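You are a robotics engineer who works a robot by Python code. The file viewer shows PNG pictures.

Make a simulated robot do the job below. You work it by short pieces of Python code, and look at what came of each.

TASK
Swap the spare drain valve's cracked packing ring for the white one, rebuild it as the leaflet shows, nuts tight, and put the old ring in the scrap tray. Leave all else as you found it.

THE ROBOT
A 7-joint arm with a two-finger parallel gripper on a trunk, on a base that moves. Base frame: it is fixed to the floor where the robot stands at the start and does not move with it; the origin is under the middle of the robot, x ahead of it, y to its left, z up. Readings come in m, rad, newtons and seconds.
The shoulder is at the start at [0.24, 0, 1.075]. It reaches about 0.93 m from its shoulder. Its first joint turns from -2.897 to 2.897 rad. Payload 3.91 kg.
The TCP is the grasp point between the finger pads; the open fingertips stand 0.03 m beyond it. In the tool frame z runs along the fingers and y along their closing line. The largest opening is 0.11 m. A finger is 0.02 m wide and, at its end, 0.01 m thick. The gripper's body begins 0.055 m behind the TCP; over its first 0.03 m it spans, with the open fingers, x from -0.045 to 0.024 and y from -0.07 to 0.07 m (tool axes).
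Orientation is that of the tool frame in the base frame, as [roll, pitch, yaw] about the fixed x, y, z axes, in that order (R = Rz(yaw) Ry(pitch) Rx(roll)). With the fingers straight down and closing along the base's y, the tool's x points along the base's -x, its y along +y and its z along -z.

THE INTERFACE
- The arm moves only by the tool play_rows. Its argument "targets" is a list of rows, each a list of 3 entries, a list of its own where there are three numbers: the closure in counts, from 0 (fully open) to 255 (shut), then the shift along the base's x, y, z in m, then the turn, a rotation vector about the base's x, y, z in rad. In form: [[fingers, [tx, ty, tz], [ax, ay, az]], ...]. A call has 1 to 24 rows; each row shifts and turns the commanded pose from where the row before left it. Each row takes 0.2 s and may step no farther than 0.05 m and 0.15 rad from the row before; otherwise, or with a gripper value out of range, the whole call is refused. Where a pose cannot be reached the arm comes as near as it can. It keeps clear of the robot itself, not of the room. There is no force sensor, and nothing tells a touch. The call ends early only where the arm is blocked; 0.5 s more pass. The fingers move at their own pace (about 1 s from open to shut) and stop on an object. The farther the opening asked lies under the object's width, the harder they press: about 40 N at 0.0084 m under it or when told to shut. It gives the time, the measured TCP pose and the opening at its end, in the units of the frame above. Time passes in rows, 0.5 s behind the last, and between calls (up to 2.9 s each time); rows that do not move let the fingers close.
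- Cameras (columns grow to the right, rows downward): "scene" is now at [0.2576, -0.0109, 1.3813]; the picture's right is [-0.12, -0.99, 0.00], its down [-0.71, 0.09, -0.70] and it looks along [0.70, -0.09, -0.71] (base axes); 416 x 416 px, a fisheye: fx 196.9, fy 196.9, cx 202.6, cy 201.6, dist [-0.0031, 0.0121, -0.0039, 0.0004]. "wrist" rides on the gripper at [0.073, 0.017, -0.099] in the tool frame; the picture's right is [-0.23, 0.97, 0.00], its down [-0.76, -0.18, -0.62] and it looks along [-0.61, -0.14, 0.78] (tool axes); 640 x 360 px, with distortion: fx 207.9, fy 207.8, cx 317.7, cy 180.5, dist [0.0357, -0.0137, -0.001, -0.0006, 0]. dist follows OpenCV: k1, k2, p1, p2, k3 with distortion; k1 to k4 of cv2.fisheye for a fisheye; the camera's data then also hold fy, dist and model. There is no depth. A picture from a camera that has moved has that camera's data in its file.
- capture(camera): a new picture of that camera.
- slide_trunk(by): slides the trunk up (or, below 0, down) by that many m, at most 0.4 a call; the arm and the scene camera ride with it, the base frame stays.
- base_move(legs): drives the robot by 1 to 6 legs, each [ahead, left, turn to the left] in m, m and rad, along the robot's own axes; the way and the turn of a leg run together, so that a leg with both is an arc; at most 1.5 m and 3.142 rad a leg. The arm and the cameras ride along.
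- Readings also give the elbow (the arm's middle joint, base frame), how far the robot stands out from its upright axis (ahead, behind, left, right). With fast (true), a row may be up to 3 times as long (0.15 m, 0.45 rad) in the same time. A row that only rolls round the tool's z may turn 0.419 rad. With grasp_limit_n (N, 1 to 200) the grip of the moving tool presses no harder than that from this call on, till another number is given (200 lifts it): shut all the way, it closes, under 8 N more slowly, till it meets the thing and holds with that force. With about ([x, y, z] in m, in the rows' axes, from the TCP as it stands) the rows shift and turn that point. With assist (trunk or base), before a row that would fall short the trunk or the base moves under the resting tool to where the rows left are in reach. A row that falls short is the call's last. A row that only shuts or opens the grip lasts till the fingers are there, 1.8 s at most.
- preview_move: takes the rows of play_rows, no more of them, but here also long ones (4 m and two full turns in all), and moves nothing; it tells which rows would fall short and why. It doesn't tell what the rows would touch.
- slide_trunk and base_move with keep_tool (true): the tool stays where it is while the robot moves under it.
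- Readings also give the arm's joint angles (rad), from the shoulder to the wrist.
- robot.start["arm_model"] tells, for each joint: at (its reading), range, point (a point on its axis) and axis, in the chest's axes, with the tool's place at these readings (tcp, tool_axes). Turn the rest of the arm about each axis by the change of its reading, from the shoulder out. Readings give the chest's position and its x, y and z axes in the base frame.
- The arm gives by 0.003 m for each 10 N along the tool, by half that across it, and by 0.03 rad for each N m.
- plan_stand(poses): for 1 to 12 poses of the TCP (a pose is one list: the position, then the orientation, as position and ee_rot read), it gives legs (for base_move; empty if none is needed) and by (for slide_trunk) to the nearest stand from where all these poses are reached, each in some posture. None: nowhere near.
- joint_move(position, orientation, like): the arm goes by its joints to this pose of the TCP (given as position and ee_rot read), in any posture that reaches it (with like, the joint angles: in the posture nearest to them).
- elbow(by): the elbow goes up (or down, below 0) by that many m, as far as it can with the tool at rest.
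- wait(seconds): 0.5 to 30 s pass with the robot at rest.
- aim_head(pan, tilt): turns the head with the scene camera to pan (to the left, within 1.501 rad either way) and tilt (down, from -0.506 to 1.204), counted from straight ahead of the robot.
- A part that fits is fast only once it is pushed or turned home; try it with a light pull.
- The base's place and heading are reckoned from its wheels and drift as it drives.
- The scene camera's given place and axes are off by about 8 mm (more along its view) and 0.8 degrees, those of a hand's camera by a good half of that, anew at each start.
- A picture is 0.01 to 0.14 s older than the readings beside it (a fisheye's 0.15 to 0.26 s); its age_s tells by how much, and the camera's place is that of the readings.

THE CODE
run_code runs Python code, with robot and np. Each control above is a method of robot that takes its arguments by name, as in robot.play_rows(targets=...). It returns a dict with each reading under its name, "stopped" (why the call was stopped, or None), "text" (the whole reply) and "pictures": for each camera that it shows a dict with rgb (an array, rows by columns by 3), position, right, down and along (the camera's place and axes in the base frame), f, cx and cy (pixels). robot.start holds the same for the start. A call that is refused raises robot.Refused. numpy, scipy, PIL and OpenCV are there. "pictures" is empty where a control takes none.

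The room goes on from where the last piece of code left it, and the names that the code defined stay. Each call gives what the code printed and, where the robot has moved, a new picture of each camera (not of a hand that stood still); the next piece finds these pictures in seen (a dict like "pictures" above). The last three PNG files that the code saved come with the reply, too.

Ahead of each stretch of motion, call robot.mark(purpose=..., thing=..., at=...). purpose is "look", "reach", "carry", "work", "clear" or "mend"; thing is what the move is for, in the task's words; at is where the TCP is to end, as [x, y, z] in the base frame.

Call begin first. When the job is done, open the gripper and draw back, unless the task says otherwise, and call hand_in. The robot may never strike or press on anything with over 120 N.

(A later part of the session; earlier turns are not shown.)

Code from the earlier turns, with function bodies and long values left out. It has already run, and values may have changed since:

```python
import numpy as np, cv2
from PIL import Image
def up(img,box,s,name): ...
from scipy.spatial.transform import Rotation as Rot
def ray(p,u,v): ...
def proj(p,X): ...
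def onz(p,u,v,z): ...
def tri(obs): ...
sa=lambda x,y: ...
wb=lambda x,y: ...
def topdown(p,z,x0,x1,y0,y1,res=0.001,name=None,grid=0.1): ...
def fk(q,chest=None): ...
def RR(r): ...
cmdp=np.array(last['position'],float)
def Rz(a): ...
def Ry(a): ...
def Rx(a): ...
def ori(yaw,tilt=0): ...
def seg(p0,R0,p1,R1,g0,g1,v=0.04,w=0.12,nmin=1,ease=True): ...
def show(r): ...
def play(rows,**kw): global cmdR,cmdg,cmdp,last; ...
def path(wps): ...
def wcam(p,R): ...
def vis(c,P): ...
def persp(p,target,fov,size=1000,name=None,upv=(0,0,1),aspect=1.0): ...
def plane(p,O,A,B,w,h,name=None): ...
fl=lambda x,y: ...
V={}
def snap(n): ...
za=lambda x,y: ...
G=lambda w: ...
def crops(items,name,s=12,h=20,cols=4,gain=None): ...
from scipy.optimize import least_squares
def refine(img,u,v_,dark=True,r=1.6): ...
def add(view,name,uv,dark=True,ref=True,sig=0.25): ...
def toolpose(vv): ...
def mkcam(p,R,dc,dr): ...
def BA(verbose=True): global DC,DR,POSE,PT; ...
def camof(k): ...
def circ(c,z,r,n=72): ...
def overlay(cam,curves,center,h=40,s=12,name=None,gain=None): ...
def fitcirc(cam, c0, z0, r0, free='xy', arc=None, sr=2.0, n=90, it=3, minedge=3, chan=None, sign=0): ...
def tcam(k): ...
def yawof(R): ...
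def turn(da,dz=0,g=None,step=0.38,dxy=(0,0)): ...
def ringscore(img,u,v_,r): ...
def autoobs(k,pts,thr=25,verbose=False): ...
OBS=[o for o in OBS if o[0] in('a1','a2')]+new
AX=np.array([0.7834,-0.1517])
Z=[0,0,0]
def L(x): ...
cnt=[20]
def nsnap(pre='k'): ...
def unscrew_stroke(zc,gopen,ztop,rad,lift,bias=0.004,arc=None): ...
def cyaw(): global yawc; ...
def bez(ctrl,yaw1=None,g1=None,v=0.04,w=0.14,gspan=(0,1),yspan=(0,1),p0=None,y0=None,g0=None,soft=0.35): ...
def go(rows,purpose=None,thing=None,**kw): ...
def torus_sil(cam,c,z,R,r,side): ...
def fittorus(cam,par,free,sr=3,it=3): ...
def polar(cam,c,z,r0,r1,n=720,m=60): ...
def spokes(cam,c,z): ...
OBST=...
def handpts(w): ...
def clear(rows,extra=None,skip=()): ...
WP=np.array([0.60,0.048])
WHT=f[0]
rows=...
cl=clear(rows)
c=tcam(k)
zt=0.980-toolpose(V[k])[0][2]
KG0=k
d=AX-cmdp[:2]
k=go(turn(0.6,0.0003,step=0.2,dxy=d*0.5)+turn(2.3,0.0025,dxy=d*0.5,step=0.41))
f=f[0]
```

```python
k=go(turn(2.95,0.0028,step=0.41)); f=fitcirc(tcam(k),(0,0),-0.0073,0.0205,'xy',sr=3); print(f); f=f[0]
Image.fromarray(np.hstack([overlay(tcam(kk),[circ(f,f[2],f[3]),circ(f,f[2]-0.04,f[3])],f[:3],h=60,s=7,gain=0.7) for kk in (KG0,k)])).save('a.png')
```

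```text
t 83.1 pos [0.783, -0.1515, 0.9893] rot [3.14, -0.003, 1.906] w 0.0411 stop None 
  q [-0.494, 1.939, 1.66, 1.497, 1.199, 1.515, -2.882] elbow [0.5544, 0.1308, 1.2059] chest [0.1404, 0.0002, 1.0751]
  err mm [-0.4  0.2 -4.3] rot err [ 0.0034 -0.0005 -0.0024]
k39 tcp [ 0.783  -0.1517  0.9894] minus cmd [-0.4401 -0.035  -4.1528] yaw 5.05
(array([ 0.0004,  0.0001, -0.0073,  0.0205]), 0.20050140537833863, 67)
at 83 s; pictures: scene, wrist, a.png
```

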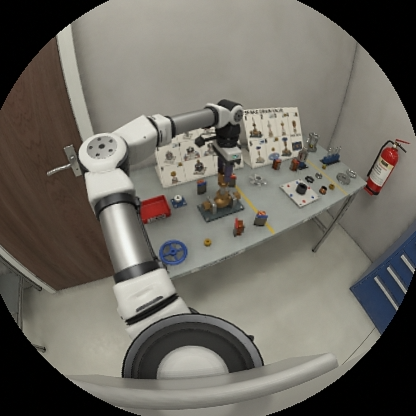

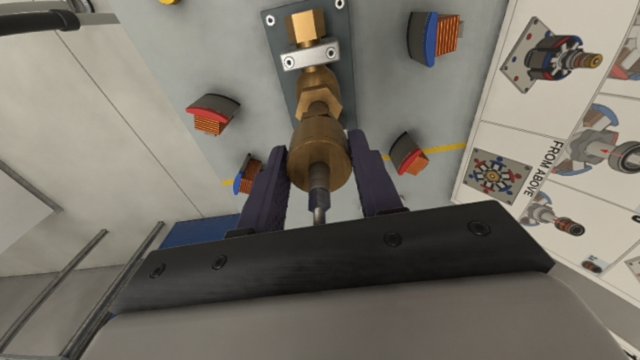

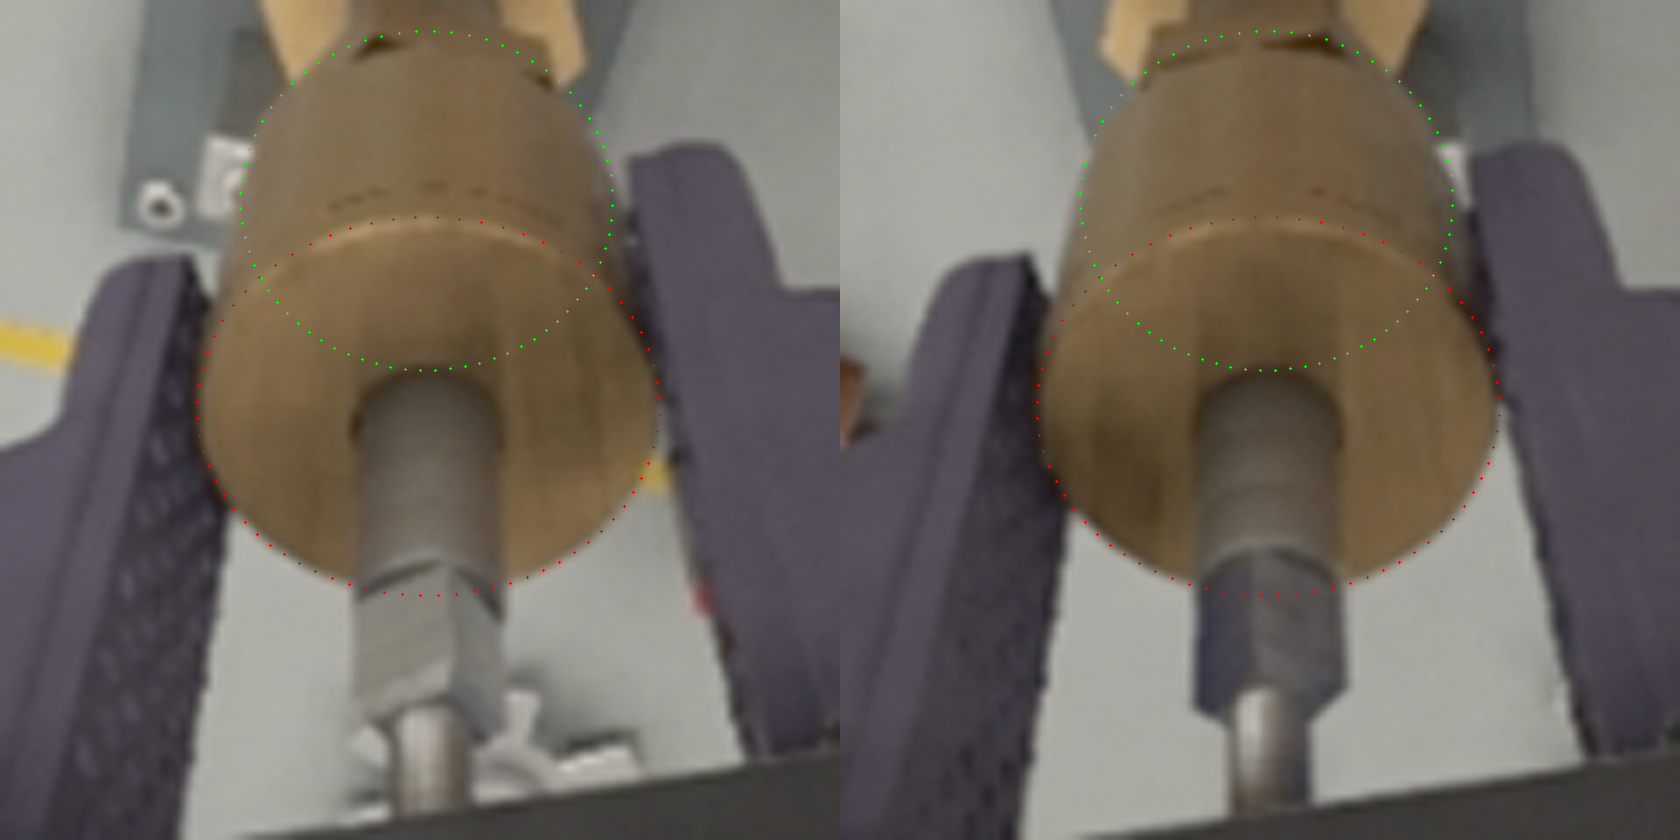

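```python
zc=0.9899
for i in range(2):
    res=unscrew_stroke(zc,0.052,-0.0073,0.0205,0.0019); zc+=0.0019
    if res is None or res[1]>-0.0028: break
k='k%d'%cnt[0]
Image.fromarray(np.hstack([overlay(tcam(kk),[circ(f,f[2],f[3]),circ(f,f[2]-0.04,f[3])],f[:3],h=60,s=7,gain=0.7) for kk in (KG0,k)])).save('a.png')
```

```text
t 87.5 pos [0.7829, -0.1518, 0.9879] rot [-3.137, 0.0, 2.333] w 0.0521 stop None 
  q [-0.478, 1.679, 1.379, 1.492, 1.471, 1.768, 2.915] elbow [0.5717, 0.1356, 1.1188] chest [0.14, 0.0008, 1.0726]
  err mm [-0.5  0.1 -2. ] rot err [-0.0032  0.0033 -0.0086]
k40 [ 0.783  -0.1519  0.9877] (array([ 0.0007,  0.0001, -0.0073,  0.0205]), 0.3004592206868646, 76)
t 92.2 pos [0.7838, -0.153, 0.989] rot [-3.136, 0.004, 1.905] w 0.0418 stop None 
  q [-0.492, 1.95, 1.672, 1.496, 1.182, 1.501, -2.876] elbow [0.5514, 0.1306, 1.207] chest [0.1407, -0.0003, 1.0778]
  err mm [ 0.0484 -0.8328 -6.8   ] rot err [-0.0056  0.004  -0.0034]
k41 [ 0.7834 -0.1529  0.9895] lag -0.006323639019587213 (array([ 0.0001, -0.0003, -0.0073,  0.0205]), 0.39117705256619933, 81)
t 96.5 pos [0.7842, -0.1508, 0.991] rot [3.141, 0.005, 2.334] w 0.0525 stop None 
  q [-0.482, 1.676, 1.372, 1.497, 1.48, 1.772, 2.913] elbow [0.574, 0.1367, 1.1223] chest [0.1399, -0.0001, 1.074]
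  err mm [ 0.8  1.1 -0.8] rot err [-0.0032 -0.0039 -0.0076]
k42 [ 0.7841 -0.1518  0.9917] (array([ 0.0001, -0.0001, -0.0073,  0.0205]), 0.11100755944936987, 76)
t 100.9 pos [0.7831, -0.1514, 0.9917] rot [-3.139, 0.002, 1.908] w 0.0413 stop None 
  q [-0.49, 1.977, 1.695, 1.492, 1.154, 1.487, -2.868] elbow [0.5495, 0.128, 1.2136] chest [0.1403, -0.0003, 1.0743]
  err mm [-0.3  0.5 -6. ] rot err [-0.0027  0.0018 -0.0004]
k43 [ 0.783  -0.1519  0.9926] lag -0.005112157326370825 (array([ 0.0001, -0.    , -0.0073,  0.0205]), 0.18847840235259336, 69)
at 101 s; pictures: scene, wrist, a.png
```

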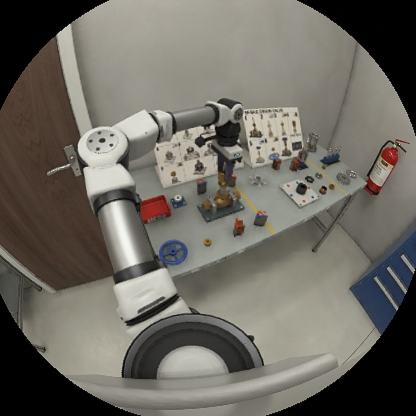

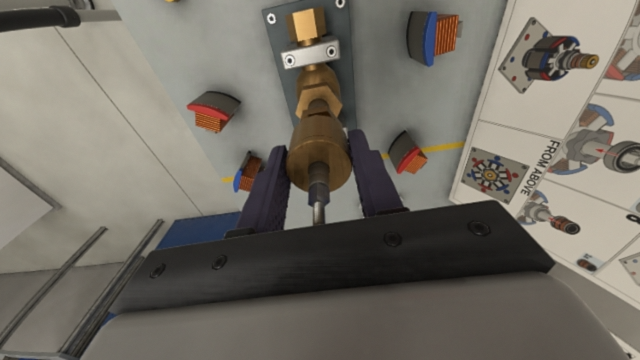

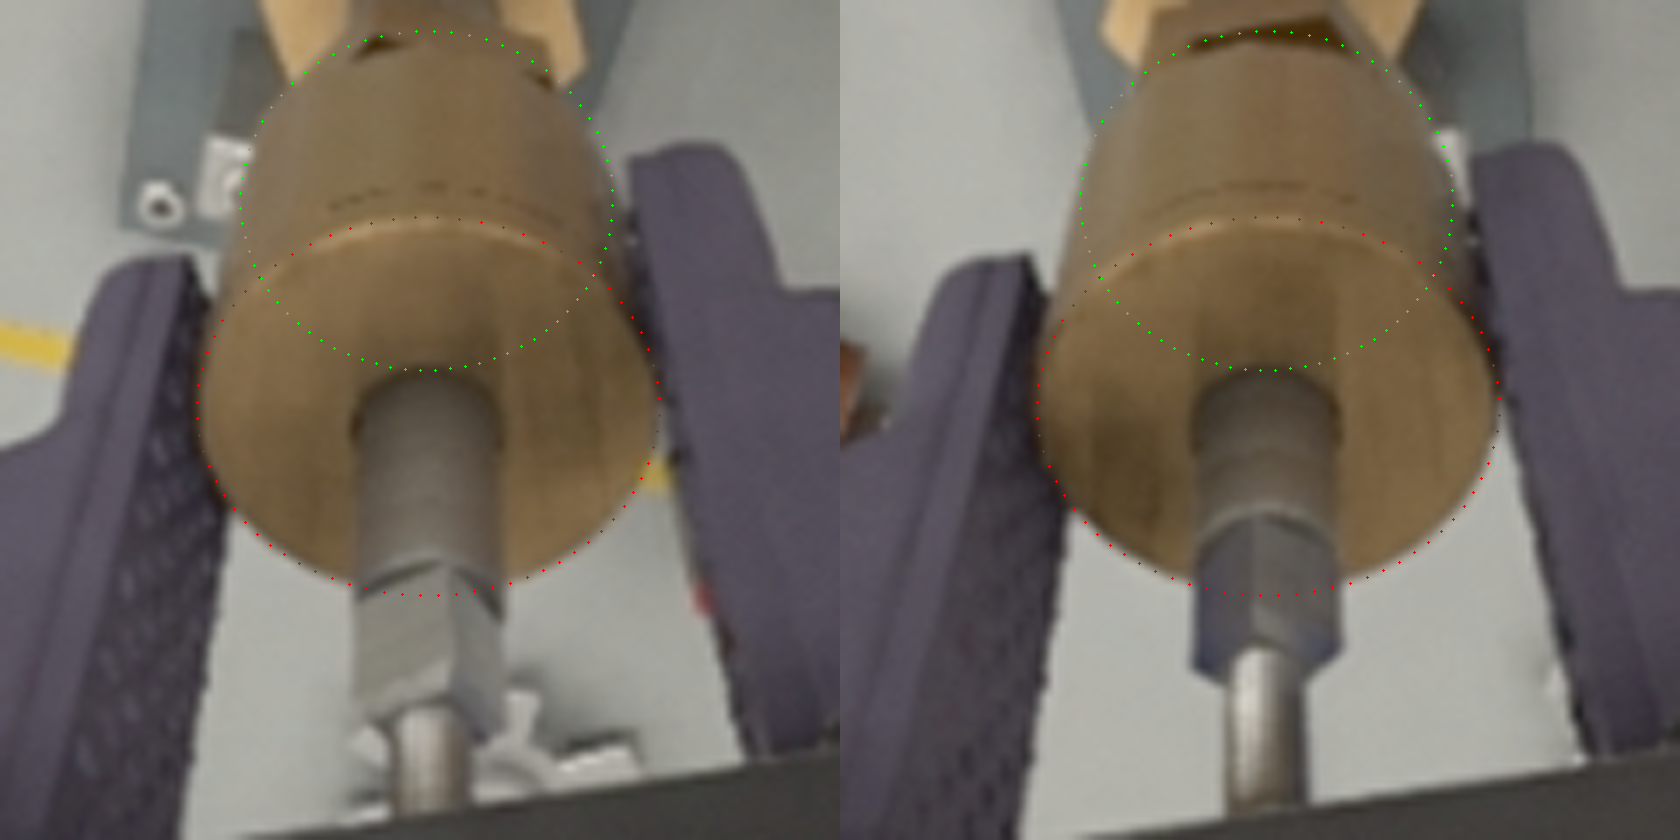

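```python
zc=0.9930
for i in range(2):
    res=unscrew_stroke(zc,0.052,-0.0073,0.0205,0.0015); zc+=0.0014
    if res is None or res[1]>-0.0028: break
k='k%d'%cnt[0]
Image.fromarray(np.hstack([overlay(tcam(kk),[circ(f,f[2],f[3]),circ(f,f[2]-0.04,f[3])],f[:3],h=60,s=7,gain=0.7) for kk in ('k43',k)])).save('a.png')
```

```text
t 105.3 pos [0.7829, -0.1506, 0.991] rot [-3.14, 0.003, 2.335] w 0.0522 stop None 
  q [-0.482, 1.688, 1.382, 1.492, 1.466, 1.763, 2.916] elbow [0.5719, 0.1367, 1.1216] chest [0.1395, -0.0008, 1.0736]
  err mm [-0.5  1.3 -2. ] rot err [-0.0033 -0.0009 -0.0066]
k44 [ 0.7835 -0.151   0.9911] (array([ 0.0012, -0.0014, -0.0073,  0.0205]), 0.4570898176554437, 77)
t 109.6 pos [0.7829, -0.1506, 0.9925] rot [-3.14, 0.002, 1.906] w 0.0413 stop None 
  q [-0.49, 1.976, 1.698, 1.494, 1.152, 1.48, -2.866] elbow [0.5502, 0.1284, 1.2163] chest [0.1399, -0.0003, 1.0765]
  err mm [-0.408   2.4206 -6.    ] rot err [-0.0024  0.0008 -0.0024]
k45 [ 0.7834 -0.151   0.9924] lag -0.006141685262209262 (array([ 0.0018, -0.0005, -0.0073,  0.0205]), 0.21003144688138098, 77)
t 114.4 pos [0.7834, -0.151, 0.9937] rot [3.14, 0.0, 2.334] w 0.0523 stop None 
  q [-0.476, 1.689, 1.379, 1.487, 1.468, 1.772, 2.918] elbow [0.573, 0.1333, 1.1228] chest [0.1398, 0.0001, 1.0753]
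  err mm [ 0.   0.9 -0.7] rot err [ 0.0011 -0.0011 -0.0076]
k46 [ 0.7839 -0.1509  0.9942] (array([-0.0003, -0.0006, -0.0073,  0.0205]), 0.09902270928356005, 80)
t 118.9 pos [0.7831, -0.1522, 0.9984] rot [3.141, 0.001, 1.909] w 0.0413 stop None 
  q [-0.492, 1.939, 1.644, 1.487, 1.196, 1.531, -2.88] elbow [0.555, 0.131, 1.2038] chest [0.1403, -0.0001, 1.0763]
  err mm [-0.3 -0.3 -1.5] rot err [-0.0007 -0.0009  0.0006]
k47 [ 0.7827 -0.1524  0.998 ] lag -0.0018673601144743035 (array([-0.    , -0.0001, -0.0073,  0.0205]), 0.23537799297928133, 76)
at 119 s; pictures: scene, wrist, a.png
```

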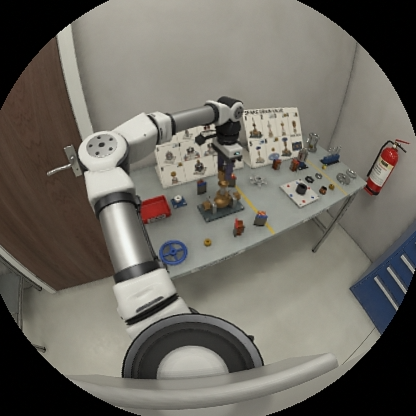

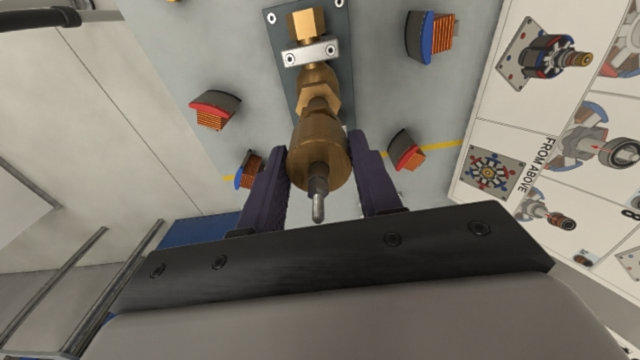

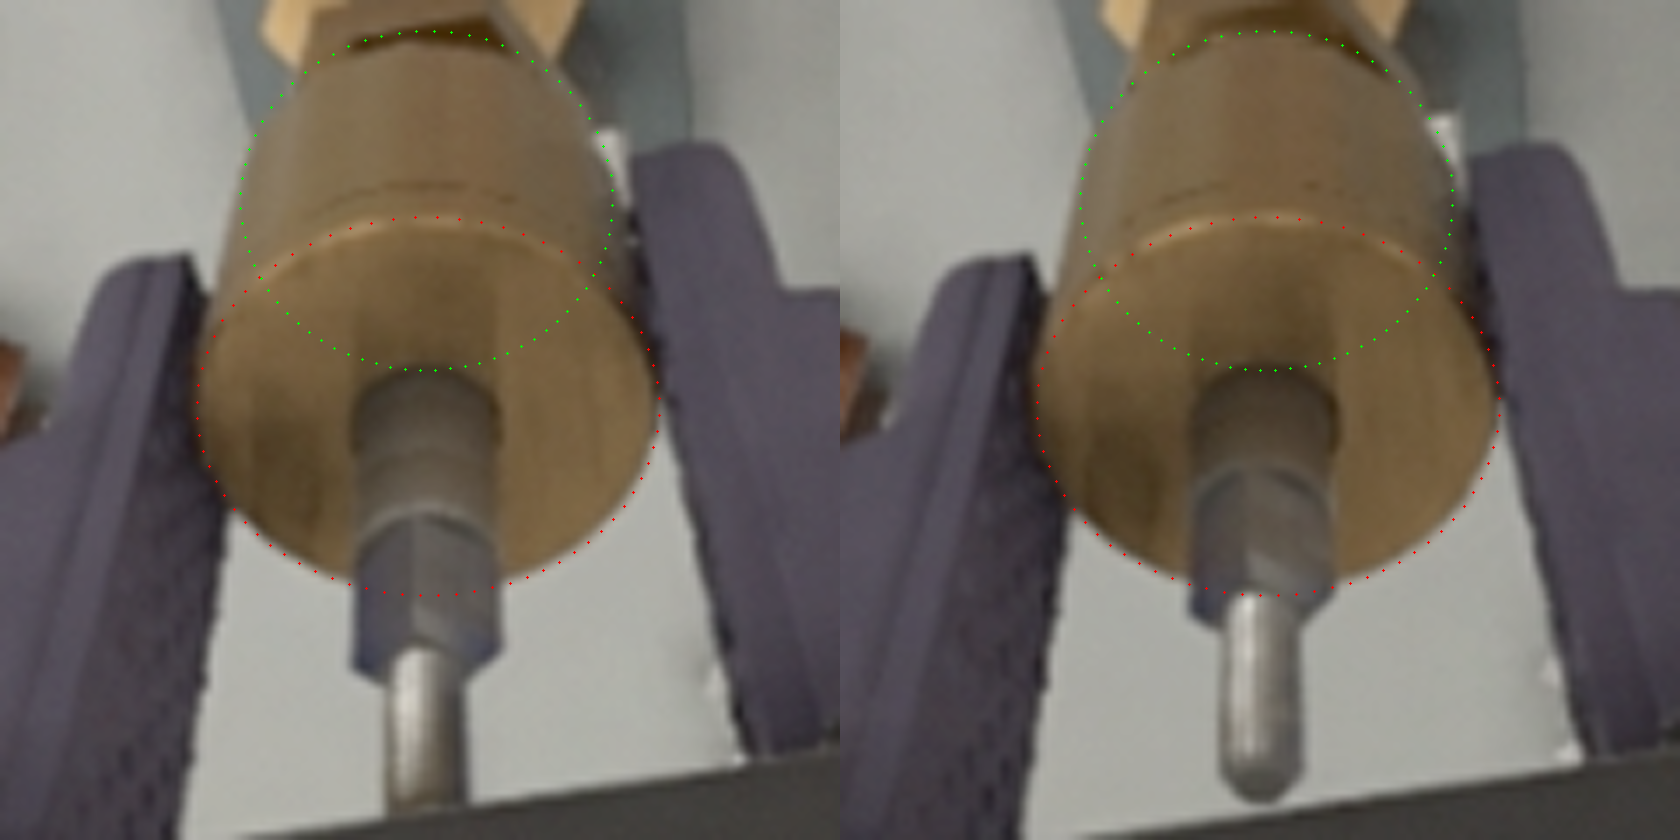

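```python
robot.mark(purpose='carry',thing='gland nut',at=[float(AX[0]),float(AX[1]),1.092])
k=go([[255,[0,0.0002,0.002],Z],[255,[0,0,0.004],Z],[255,[0,0,0.006],Z]])
if toolpose(V[k])[0][2]-cmdp[2]>-0.004:
    k=go(bez([np.r_[AX,1.092]],v=0.016)); KG1=k
f=fitcirc(tcam(k),(0,0),-0.0073,0.0205,'xy',sr=3); print(f); f=f[0]
overlay(tcam(k),[circ(f,f[2],f[3]),circ(f,f[2]-0.038,f[3])],[0,0,-0.05],h=70,s=7,gain=0.7,name='a.png');
persp(V[k]['s'],(*AX,0.98),0.35,900,'b.png');
```

```text
t 119.9 pos [0.7825, -0.1506, 1.0109] rot [-3.14, 0.002, 1.904] w 0.0413 stop None 
  q [-0.494, 1.957, 1.63, 1.477, 1.182, 1.55, -2.873] elbow [0.5505, 0.1274, 1.2108] chest [0.1401, -0.0002, 1.0763]
  err mm [-0.9  1.1 -1. ] rot err [-0.0024  0.0008 -0.0044]
k48 tcp [ 0.7829 -0.1515  1.0108] minus cmd [-0.5012  0.2368 -1.09  ] yaw 5.05
t 121.7 pos [0.7834, -0.1511, 1.0906] rot [-3.14, 0.002, 1.904] w 0.0413 stop None 
  q [-0.466, 2.051, 1.566, 1.351, 1.101, 1.676, -2.817] elbow [0.5389, 0.1118, 1.2446] chest [0.1402, -0.0001, 1.0762]
  err mm [ 0.   0.6 -1.4] rot err [-0.0024  0.0008 -0.0044]
k49 tcp [ 0.7839 -0.152   1.091 ] minus cmd [ 0.5484 -0.3152 -1.0002] yaw 5.05
(array([ 0.    , -0.0002, -0.0073,  0.0205]), 0.2542741199397095, 80)
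at 122 s; pictures: scene, wrist, a.png, b.png
```

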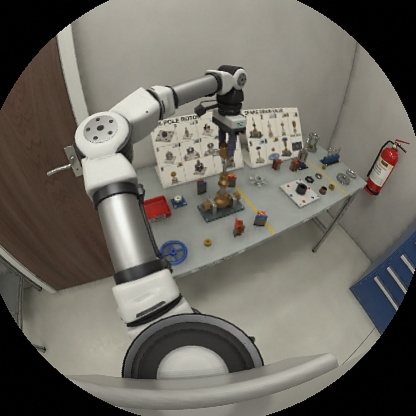

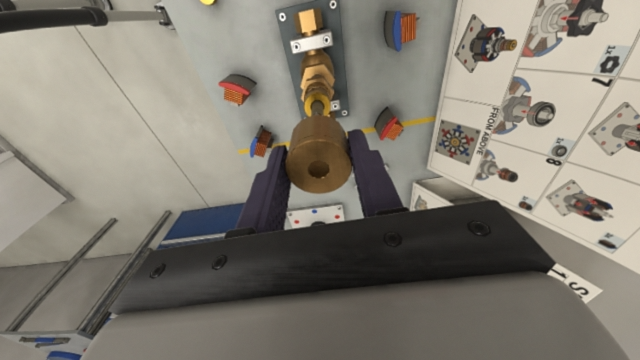

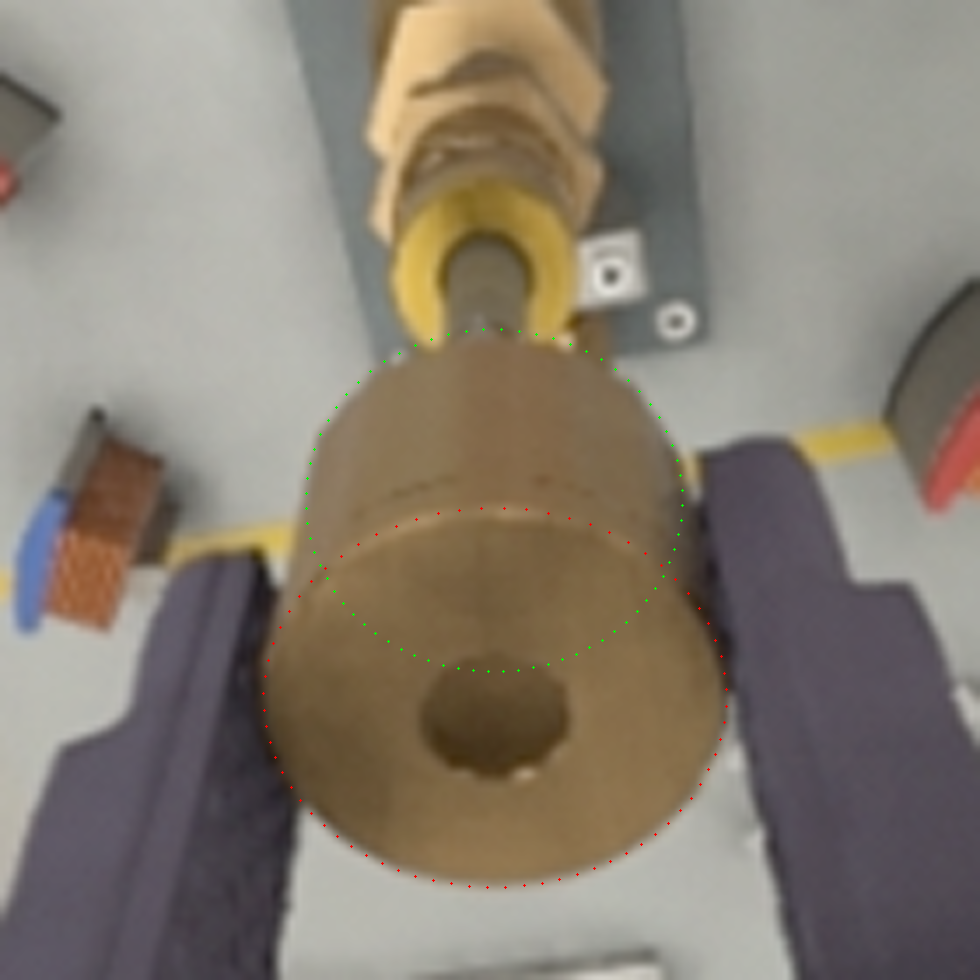

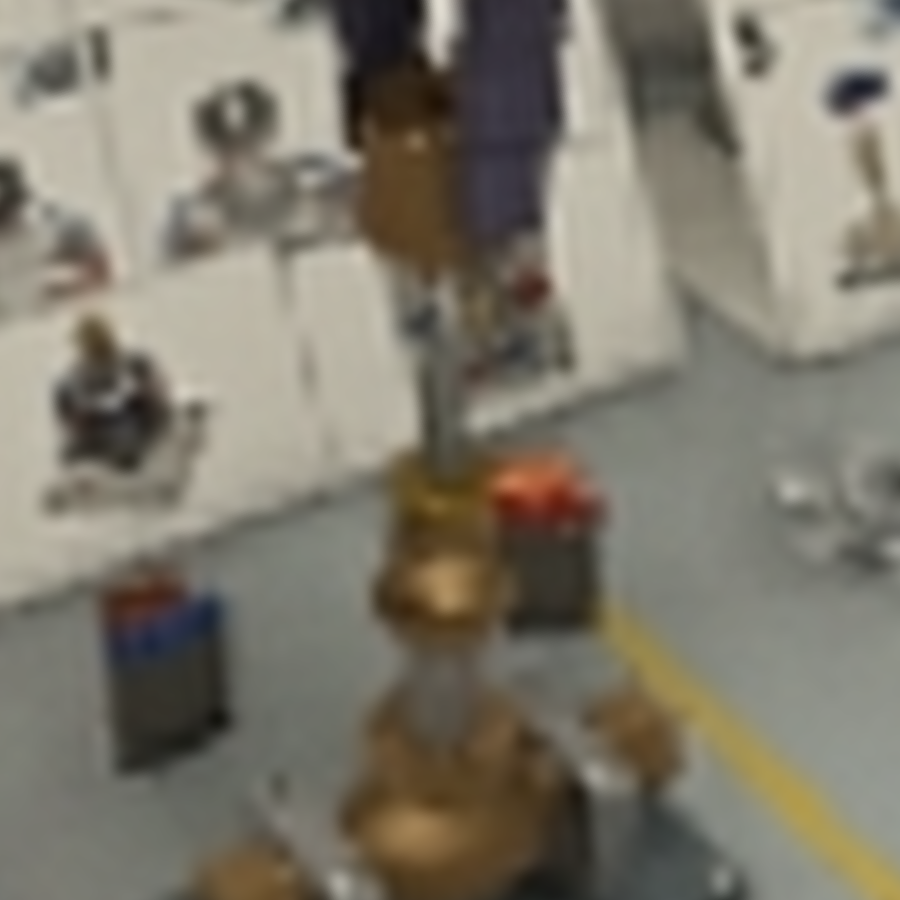

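```python
GP=np.array([0.683,-0.02]); OBST['gland']=(AX,0.02,0.8,0.975)
ex=circ((0,0),0.044,0.021,12)
rows=bez([(0.71,-0.055,1.105),(*GP,1.02),(*GP,0.853)],yaw1=3.5,yspan=(0,0.9))
cl=clear(rows,extra=ex)
if min(cl.values())>0.008:
    k=go(rows+[[255,[0,0,-0.005],Z],[255,[0,0,-0.004],Z],[255,[0,0,-0.002],Z]],'carry','gland nut')
    print(fitcirc(tcam(k),(0,0),-0.0073,0.0205,'xy',sr=3))
```

```text
14 rows; clearance {'stem': 0.0168, 'gland': 0.071, 'body': 0.0285, 'pole1': 0.0758, 'pole2': 0.1106, 'nut': 0.047, 'wheelT': 0.0271}
t 125.4 pos [0.6826, -0.0192, 0.8421] rot [-3.14, 0.004, 0.357] w 0.0413 stop None 
  q [-0.955, 1.616, 1.677, 2.012, 1.571, 1.457, -1.41] elbow [0.4741, 0.2761, 1.0872] chest [0.1398, -0.0007, 1.0752]
  err mm [-0.4  0.8  0.1] rot err [ 0.0001  0.0043 -0.0014]
k50 tcp [ 0.6826 -0.0191  0.842 ] minus cmd [-0.3719  0.8603  0.0365] yaw 3.5
(array([-0.0001, -0.0001, -0.0073,  0.0205]), 0.18837817400167942, 81)
at 125 s; pictures: scene, wrist
```

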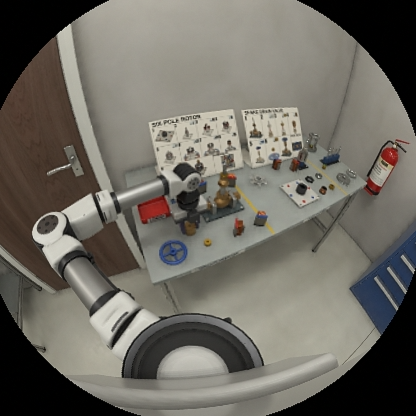

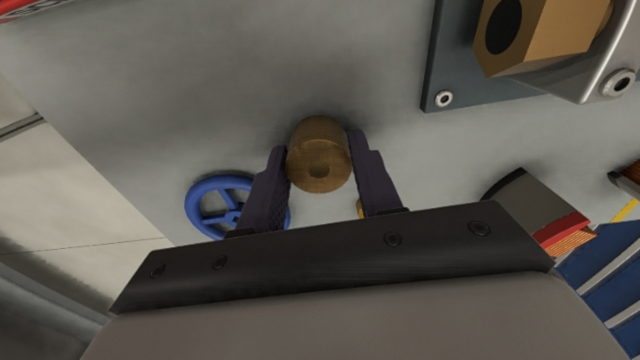

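```python
k=go([[255,[0,0,-0.002],Z]]); KG2=k
if toolpose(V[k])[0][2]-cmdp[2]>0.001:
    k=go([[G(0.056),Z,Z]],'clear','gland nut'); KGT=k
    print(fitcirc(tcam(k),(0,0),-0.0073,0.0205,'xy',sr=3)); f=fitcirc(camof(k),GP,0.8347,0.0205,'xyz',sr=3); print(f)
c=camof('k49'); print(fitcirc(c,AX,0.972,0.0135,'xyr',sr=3),fitcirc(c,AX,0.972,0.0135,'zr',sr=3))
```

```text
t 125.7 pos [0.6838, -0.02, 0.8414] rot [-3.14, 0.002, 0.357] w 0.0413 stop None 
  q [-0.953, 1.616, 1.677, 2.009, 1.573, 1.457, -1.408] elbow [0.4739, 0.2739, 1.0884] chest [0.1396, -0.0007, 1.0753]
  err mm [0.8 0.  1.4] rot err [ 0.0008  0.0024 -0.0014]
k51 tcp [ 0.6837 -0.0196  0.8416] minus cmd [0.7314 0.3584 1.6246] yaw 3.5
t 126.5 pos [0.6832, -0.0194, 0.8394] rot [-3.138, 0.002, 0.357] w 0.0562 stop None 
  q [-0.953, 1.614, 1.681, 2.009, 1.576, 1.456, -1.41] elbow [0.4796, 0.2739, 1.0909] chest [0.1396, -0.0007, 1.0752]
  err mm [ 0.2  0.6 -0.6] rot err [ 0.0027  0.0031 -0.0014]
k52 tcp [ 0.683  -0.02    0.8401] minus cmd [-0.0406 -0.017   0.0986] yaw 3.5
(array([ 0.0019, -0.0007, -0.0073,  0.0205]), 0.2841221981176132, 67)
(array([ 0.6835, -0.0198,  0.8356,  0.0205]), 0.09688668926228364, 83)
(array([ 0.783 , -0.1529,  0.972 ,  0.0136]), 0.18174953405968566, 69) (array([ 0.7834, -0.1517,  0.9757,  0.0137]), 0.4410879689063737, 74)
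at 127 s; pictures: scene, wrist
```

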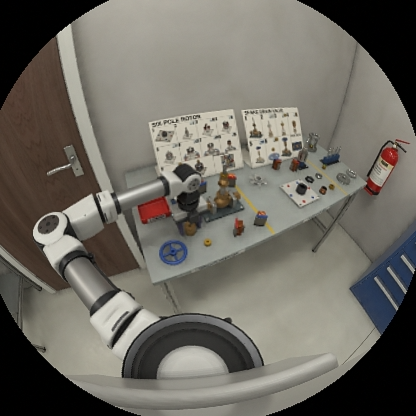

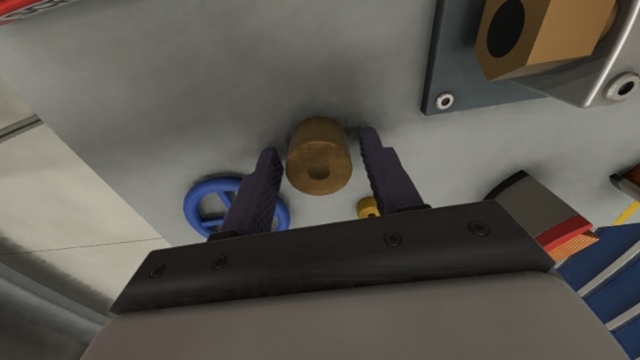

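```python
GT=np.array([0.6835,-0.0198]); OBST['glandT']=(GT,0.0205,0.8,0.836)
rows=bez([(*GT,1.0),(0.70,-0.04,1.07),(*(AX+[-0.008,0.01]),1.06),(*AX,1.012)],yaw1=2.25,g1=G(0.044),gspan=(0.3,0.9),yspan=(0.1,0.8),soft=0.25)
cl=clear(rows)
if min(cl.values())>0.004:
    k=go(rows,'reach','follower'); c=tcam(k); zt=0.974-toolpose(V[k])[0][2]
    f=fitcirc(c,(0,0),zt,0.0136,'xyr',sr=4); print(f); f=f[0]
    overlay(c,[circ(f,f[2],f[3]),circ(f,f[2]-0.01,f[3]),circ(f,f[2]-0.02,f[3]),circ(f,1.031-0.974+f[2],0.003)],f[:3],h=50,s=11,gain=0.7,name='a.png');
    persp(V[k]['s'],(*AX,0.96),0.2,800,'b.png');
```

```text
15 rows; clearance {'stem': 0.0147, 'gland': 0.0073, 'body': 0.0189, 'pole1': 0.0699, 'pole2': 0.1047, 'nut': 0.0514, 'wheelT': 0.0192, 'glandT': 0.0072}
t 130.2 pos [0.7821, -0.1511, 1.0128] rot [-3.139, 0.0, -0.897] w 0.044 stop None 
  q [-0.483, 1.772, 1.426, 1.475, 1.386, 1.731, -0.124] elbow [0.5661, 0.1321, 1.1511] chest [0.14, 0.0003, 1.0765]
  err mm [-1.3  0.6  0.8] rot err [ 0.0016 -0.002  -0.0054]
k53 tcp [ 0.7825 -0.1506  1.0131] minus cmd [-0.9073  1.1075  1.0515] yaw 2.25
(array([-0.0001,  0.0002, -0.0391,  0.0135]), 0.2523177640623401, 78)
at 130 s; pictures: scene, wrist, a.png, b.png
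```

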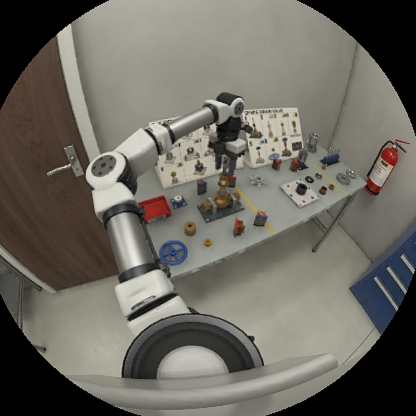

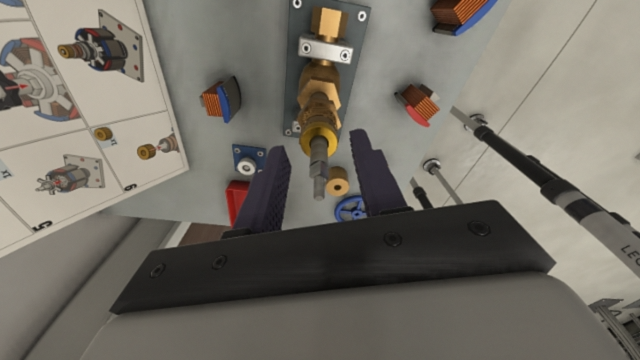

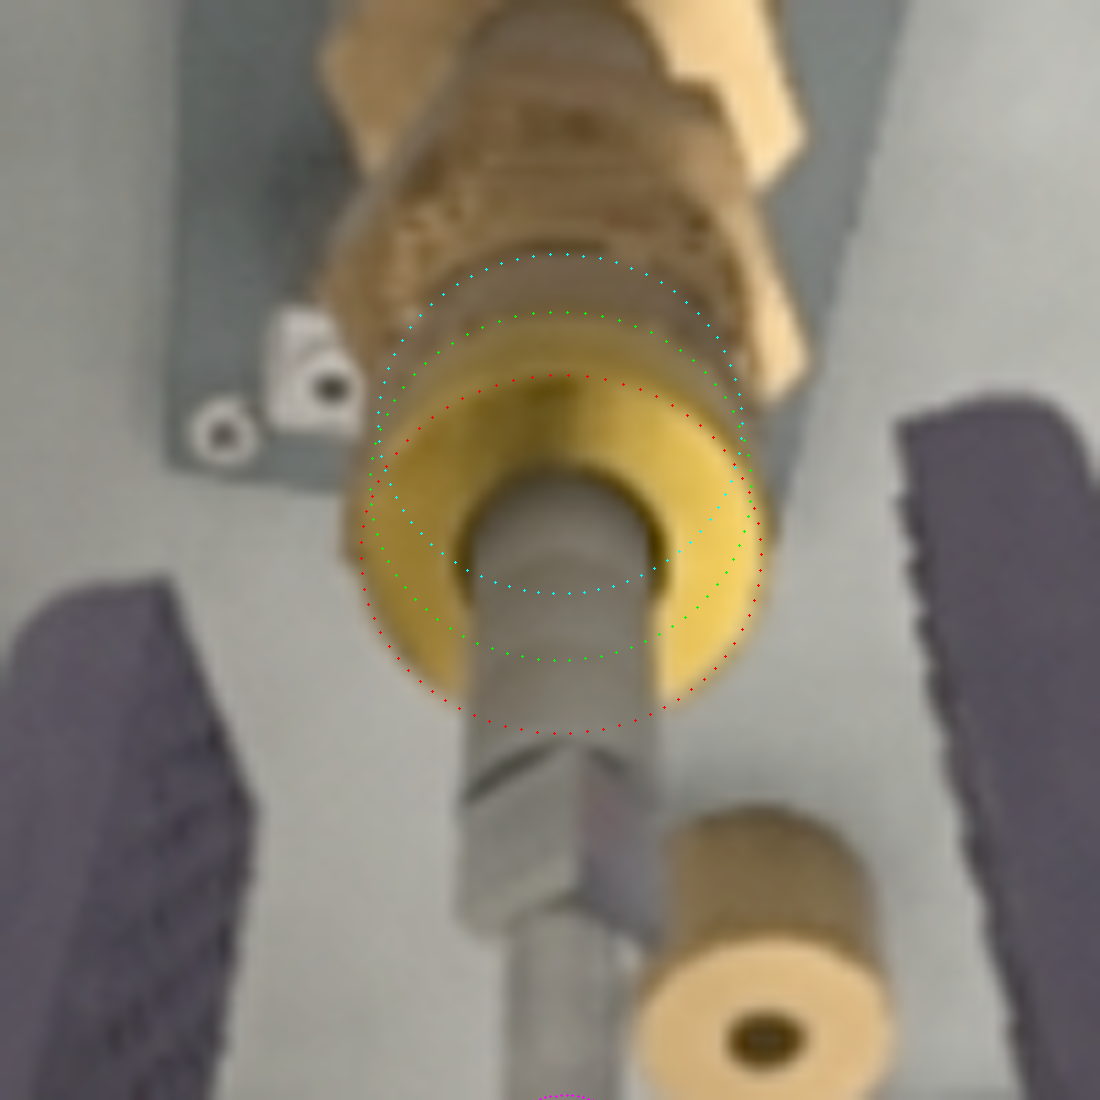

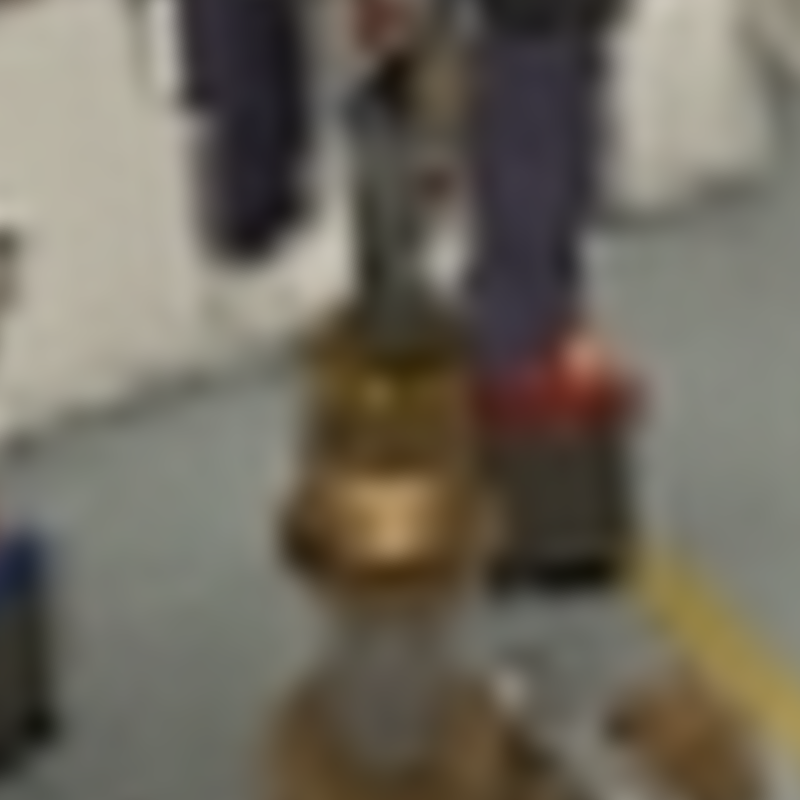

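```python
SCR={k:PT[k] for k in('s1','s2','s3','s4','c1','c2','c3','c4','b1','b2','b3')}
def locate(k,verbose=True,sp=0.0006,sr=0.001):
    POSE.pop(k,None)
    ob=autoobs(k,SCR,thr=25); p0,R0=toolpose(V[k])
    if len(ob)<2: print(k,'few screws',len(ob)); return p0,R0
    X=np.array([SCR[o[1]] for o in ob]); U=np.array([o[2:4] for o in ob])
    def res(x):
        c=mkcam(p0+x[:3],Rot.from_rotvec(x[3:]).as_matrix()@R0,DC,DR)
        return np.r_[((proj(c,X)-U)/0.2).ravel(),x[:3]/sp,x[3:]/sr]
    s=least_squares(res,np.zeros(6),x_scale=0.001,loss='soft_l1',f_scale=1.5)
    POSE[k]=(p0+s.x[:3],Rot.from_rotvec(s.x[3:]).as_matrix()@R0)
    if verbose: print(k,[o[1] for o in ob],'pose',POSE[k][0],'shift mm',s.x[:3]*1000,'rms px',round(float(np.sqrt(np.mean(s.fun[:-6]**2))*0.2),2))
    return POSE[k]
for kk in ('k53','k49'):
    locate(kk); c=camof(kk); print(fitcirc(c,AX,0.975,0.0136,'zr',sr=3),fitcirc(c,AX,0.975,0.0136,'xyr',sr=3))
for kk in ('k35','k36','k37'):
    locate(kk); c=camof(kk); print(fitcirc(c,AX,0.98,0.0205,'zr',sr=3))
def unwrap_cyl(cam,c,r,z0,z1,res=0.0001,span=1.3):
    a0=np.arctan2(cam['position'][1]-c[1],cam['position'][0]-c[0]); a=a0+np.arange(-span,span,res/r); zs=np.arange(z1,z0,-res)
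    A_,Z_=np.meshgrid(a,zs); P=np.c_[c[0]+r*np.cos(A_.ravel()),c[1]+r*np.sin(A_.ravel()),Z_.ravel()]
    uv=proj(cam,P).astype(np.float32).reshape(A_.shape+(2,)); im=cv2.remap(cam['rgb'],uv[...,0],uv[...,1],cv2.INTER_CUBIC)
    im=(255*(im/255.)**0.7).astype(np.uint8)
    for z in np.arange(np.ceil(z0/0.005)*0.005,z1,0.005):
        y=int(round((z1-z)/res)); cv2.line(im,(0,y),(25,y),(0,255,0),1); cv2.putText(im,'%.3f'%z,(27,y+4),0,0.4,(0,255,0),1); cv2.line(im,(im.shape[1]//2-5,y),(im.shape[1]//2+5,y),(0,255,0),1)
    return im
Image.fromarray(np.hstack([unwrap_cyl(camof(kk),AX,0.0137,0.925,0.99,0.00007) for kk in('k53','k49')])).save('a.png')
```

```text
k53 ['s2', 's3', 'c2', 'c3', 'c4', 'b1'] pose [ 0.7831 -0.1512  1.0115] shift mm [ 0.6092 -0.5734 -1.5748] rms px 0.35
(array([ 0.7834, -0.1517,  0.9734,  0.0134]), 0.2052250459741039, 78) (array([ 0.7838, -0.1525,  0.975 ,  0.0132]), 0.2225016877389045, 79)
k49 ['s1', 's3', 's4', 'c1', 'c2', 'c4'] pose [ 0.7844 -0.1514  1.0914] shift mm [0.4894 0.6267 0.3658] rms px 0.1
(array([ 0.7834, -0.1517,  0.9738,  0.0135]), 0.19840098007399076, 71) (array([ 0.7834, -0.1513,  0.975 ,  0.0135]), 0.19296668454526694, 70)
k35 ['s2', 's3', 'c1', 'c2'] pose [ 0.7846 -0.1532  1.0194] shift mm [-0.7929  0.6264 -0.1725] rms px 0.34
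(array([ 0.7834, -0.1517,  0.9789,  0.0206]), 0.2024639125422216, 84)
k36 ['s2', 's3', 'c1', 'c2'] pose [ 0.7846 -0.1507  0.9873] shift mm [-0.3047  0.3746 -0.0064] rms px 0.65
(array([ 0.7834, -0.1517,  0.9784,  0.0208]), 0.19093910183809748, 73)
k37 ['s2', 's3', 'c1', 'c2'] pose [ 0.7831 -0.1517  0.9862] shift mm [ 0.5736  0.442  -1.1361] rms px 0.72
(array([ 0.7834, -0.1517,  0.979 ,  0.0205]), 0.1966224721725785, 80)
at 130 s; pictures: a.png
```

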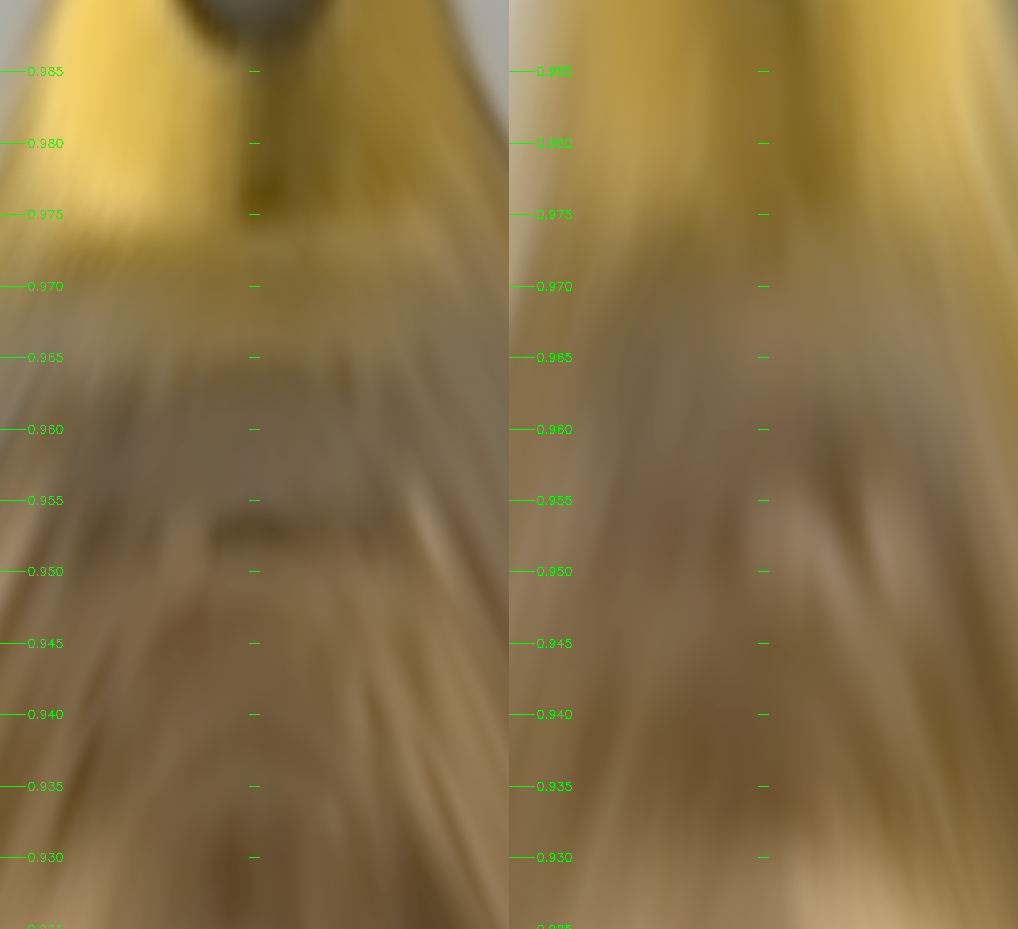

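```python
SCR['b4']=PT['b2']+PT['b3']-PT['b1']
base=[o for o in OBS if o[0] in('a1','a2','a3','a4','a5','a6','a7')]
new=[]
for kk in ('a9','a10','a13','k26','k30','k31','k32','k35','k36','k37','k38','k39','k43','k47','k49','k53'):
    POSE.pop(kk,None); o=autoobs(kk,SCR,thr=30); new+=o
new+=[('k50','s1',*refine(V['k50']['w']['rgb'],444,98,r=4),0.6),('k52','s1',*refine(V['k52']['w']['rgb'],445,101,r=4),0.6)]
print(new[-2:])
OBS=base+new
import time; t0=time.time(); BA(); print(time.time()-t0)
```

```text
[('k50', 's1', np.float64(444.75), np.float64(98.45), 0.6), ('k52', 's1', np.float64(445.55), np.float64(101.35), 0.6)]
cost 178.9746044094981 206
dc [ 0.0004 -0.0004  0.0002] [0.0005 0.0003 0.0008] dr [ 0.0014 -0.0061 -0.0011] [0.0008 0.0016 0.0022] fg [ 0.0013 -0.0003  0.    ] [0.0002 0.0001 0.0007]
b1 [ 0.8246 -0.0072  0.8063] [0.0004 0.0007 0.0016]
b2 [0.8135 0.029  0.8066] [0.0005 0.0008 0.0016]
b3 [0.8608 0.0032 0.8073] [0.0004 0.0008 0.0017]
c1 [ 0.7516 -0.1162  0.8618] [0.0002 0.0002 0.0011]
c2 [ 0.7899 -0.1045  0.8626] [0.0002 0.0002 0.001 ]
c3 [ 0.7763 -0.1988  0.8629] [0.0002 0.0002 0.0011]
c4 [ 0.8149 -0.1874  0.862 ] [0.0002 0.0002 0.0011]
nut [ 0.7835 -0.1516  1.0315] [0.0004 0.0003 0.0011]
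ps [ 0.8725 -0.4639  0.8128] [0.003  0.0055 0.0065]
rd1 [ 0.8728 -0.4995  0.8111] [0.0021 0.004  0.0045]
s1 [ 0.7268 -0.0893  0.8126] [0.0002 0.0002 0.0011]
s2 [ 0.7705 -0.2351  0.8125] [0.0002 0.0003 0.0012]
s3 [ 0.7958 -0.0686  0.813 ] [0.0002 0.0002 0.0013]
s4 [ 0.8397 -0.2143  0.8123] [0.0003 0.0003 0.0014]
a1 [ 0.753  -0.157   1.1241] [ 0.0002 -0.0003 -0.0002 -0.0007 -0.0002 -0.0002]
a10 [ 0.7832 -0.1514  1.048 ] [-0.0003 -0.0002  0.     -0.0003  0.0003 -0.0003]
a13 [ 0.7828 -0.1511  1.0506] [-0.0004  0.0002  0.0001  0.0001  0.0005 -0.0001]
a2 [ 0.7841 -0.1507  1.0784] [-0.0011 -0.0002 -0.0001 -0.0003  0.0009  0.0004]
a3 [ 0.7841 -0.1509  1.048 ] [ 0.0001  0.0004 -0.      0.0003 -0.0002  0.    ]
a4 [ 0.7838 -0.152   1.0468] [ 0.0003 -0.0002  0.0001 -0.0001 -0.0003 -0.0001]
a5 [ 0.7837 -0.1512  1.0472] [ 0.0003  0.0004  0.0002  0.0005 -0.0002 -0.0005]
a6 [ 0.7827 -0.1516  1.048 ] [-0.0002 -0.0002  0.0003  0.0001  0.0003  0.0002]
a7 [ 0.7831 -0.1522  1.048 ] [-0.     -0.0003  0.0001 -0.0003 -0.      0.0001]
a9 [ 0.7832 -0.1527  1.0483] [-0.0002 -0.0006 -0.     -0.0006  0.0001 -0.    ]
k26 [ 0.7832 -0.152   1.0776] [-0.0006 -0.0004  0.     -0.0006  0.0006  0.0002]
k30 [ 0.7823 -0.1525  1.0602] [-0.0007 -0.0001  0.     -0.0001  0.0007  0.0002]
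k31 [ 0.7814 -0.1505  1.0358] [ 0.0006 -0.0001 -0.     -0.     -0.0005 -0.0003]
k32 [ 0.7815 -0.1507  1.08  ] [ 0.0001  0.     -0.      0.0001 -0.0002 -0.    ]
k35 [ 0.7848 -0.1535  1.0195] [-0.0006  0.0003 -0.      0.0005  0.0003 -0.0001]
k36 [ 0.7848 -0.1508  0.9874] [-0.0001  0.0002  0.0002 -0.0002 -0.     -0.    ]
k37 [ 0.7831 -0.152   0.9871] [ 0.0006  0.0001 -0.0002 -0.     -0.0003  0.0001]
k38 [ 0.7833 -0.1519  0.9884] [-0.0003 -0.     -0.0001  0.      0.0001  0.0002]
k39 [ 0.7833 -0.1514  0.9896] [ 0.0003  0.0004  0.0001  0.0007 -0.0001  0.0001]
k43 [ 0.7832 -0.1522  0.9927] [ 0.0002 -0.0003  0.0002  0.0002 -0.0001 -0.0004]
k47 [ 0.7833 -0.1516  0.9978] [ 0.0007  0.0008 -0.0002  0.0002 -0.0005 -0.    ]
k49 [ 0.7842 -0.1516  1.091 ] [ 0.0003  0.0005  0.      0.0005 -0.0003  0.0003]
k50 [ 0.6825 -0.0193  0.8422] [-0.0001 -0.0002  0.0001 -0.0001 -0.     -0.0001]
k52 [ 0.6831 -0.0199  0.84  ] [ 0.0002  0.0001 -0.0001  0.0001  0.      0.0001]
k53 [ 0.7828 -0.1507  1.0127] [ 0.0003 -0.0001 -0.0004 -0.0005 -0.0003  0.0001]
10.689443588256836
at 130 s; pictures: none, as the robot has not moved
```

```python
AX=np.array([0.7832,-0.1518])
SCR={k:PT[k] for k in('s1','s2','s3','s4','c1','c2','c3','c4','b1','b2','b3')}
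for kk in ('k53','k49'):
    c=camof(kk); print('follower',fitcirc(c,AX,0.975,0.0136,'zr',sr=3))
for kk in ('k35','k36','k37'):
    c=camof(kk); print('gland',fitcirc(c,AX,0.98,0.0205,'zr',sr=3))
for kk in ('a1','a2','a3','a4'):
    c=camof(kk); print('nut',fitcirc(c,AX,1.030,0.012,'zr',sr=3),fittorus(c,[*AX,1.0103,0.042,0.006],'z'))
print('stand centre',(PT['b2']+PT['b3'])/2)
ST=((PT['b2']+PT['b3'])/2)[:2]
for kk in ('a1','a6','k30','k31','k53'):
    c=camof(kk); print('white',kk,fitcirc(c,ST,0.826,0.0135,'zr',sr=3,chan=(1,0,0),sign=-1))
print(tri([(camof('a1'),*za(1278,520)),(camof('k53'),245.5,166.5),(camof('a6'),191,68)]))
c=camof('k34')
Image.fromarray(np.hstack([overlay(camof(kk),[circ(ST,0.826,0.0135),circ(ST,0.816,0.0135)],[*ST,0.82],h=30,s=9,gain=0.8) for kk in('k34','k31','k53')])).save('a.png')
Image.fromarray(np.hstack([unwrap_cyl(camof(kk),AX,0.0136,0.935,0.985,0.00007) for kk in('k53','k49')])).save('b.png')
```

```text
follower (array([ 0.7832, -0.1518,  0.9756,  0.0133]), 0.28185113178631144, 79)
follower (array([ 0.7832, -0.1518,  0.9744,  0.0134]), 0.19159457183319237, 73)
gland (array([ 0.7832, -0.1518,  0.9797,  0.0206]), 0.18791042175356207, 81)
gland (array([ 0.7832, -0.1518,  0.9787,  0.0209]), 0.29406765536937185, 77)
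gland (array([ 0.7832, -0.1518,  0.9802,  0.0205]), 0.18552857800471106, 78)
nut (array([ 0.7832, -0.1518,  1.0309,  0.0119]), 0.10086624479351369, 90) (array([ 0.7832, -0.1518,  1.0111,  0.042 ,  0.006 ]), 0.29762373085537597, 228)
nut (array([ 0.7832, -0.1518,  1.0307,  0.0121]), 0.1980585149296264, 90) (array([ 0.7832, -0.1518,  1.0109,  0.042 ,  0.006 ]), 0.2970587628679634, 224)
nut (array([ 0.7832, -0.1518,  1.0308,  0.012 ]), 0.29167101415838614, 85) (array([ 0.7832, -0.1518,  1.0111,  0.042 ,  0.006 ]), 0.3047256201683568, 177)
nut (array([ 0.7832, -0.1518,  1.0299,  0.0121]), 0.193333587639117, 88) (array([ 0.7832, -0.1518,  1.0101,  0.042 ,  0.006 ]), 0.30528490684941817, 175)
stand centre [0.8372 0.0161 0.807 ]
white a1 (array([0.8372, 0.0161, 0.8269, 0.0139]), 0.09377769963917494, 90)
white a6 (array([0.8372, 0.0161, 0.8263, 0.0138]), 0.10020081379075133, 88)
white k30 (array([0.8372, 0.0161, 0.8267, 0.014 ]), 0.10100003315421477, 90)
white k31 (array([0.8372, 0.0161, 0.8267, 0.0139]), 0.0994790171547064, 89)
white k53 (array([0.8372, 0.0161, 0.827 , 0.0139]), 0.1000400097588839, 90)
(array([0.8378, 0.0157, 0.8234]), [0.0006689848094200532, 0.0008165293679988965, 0.001211551283028877])
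at 130 s; pictures: a.png, b.png
```

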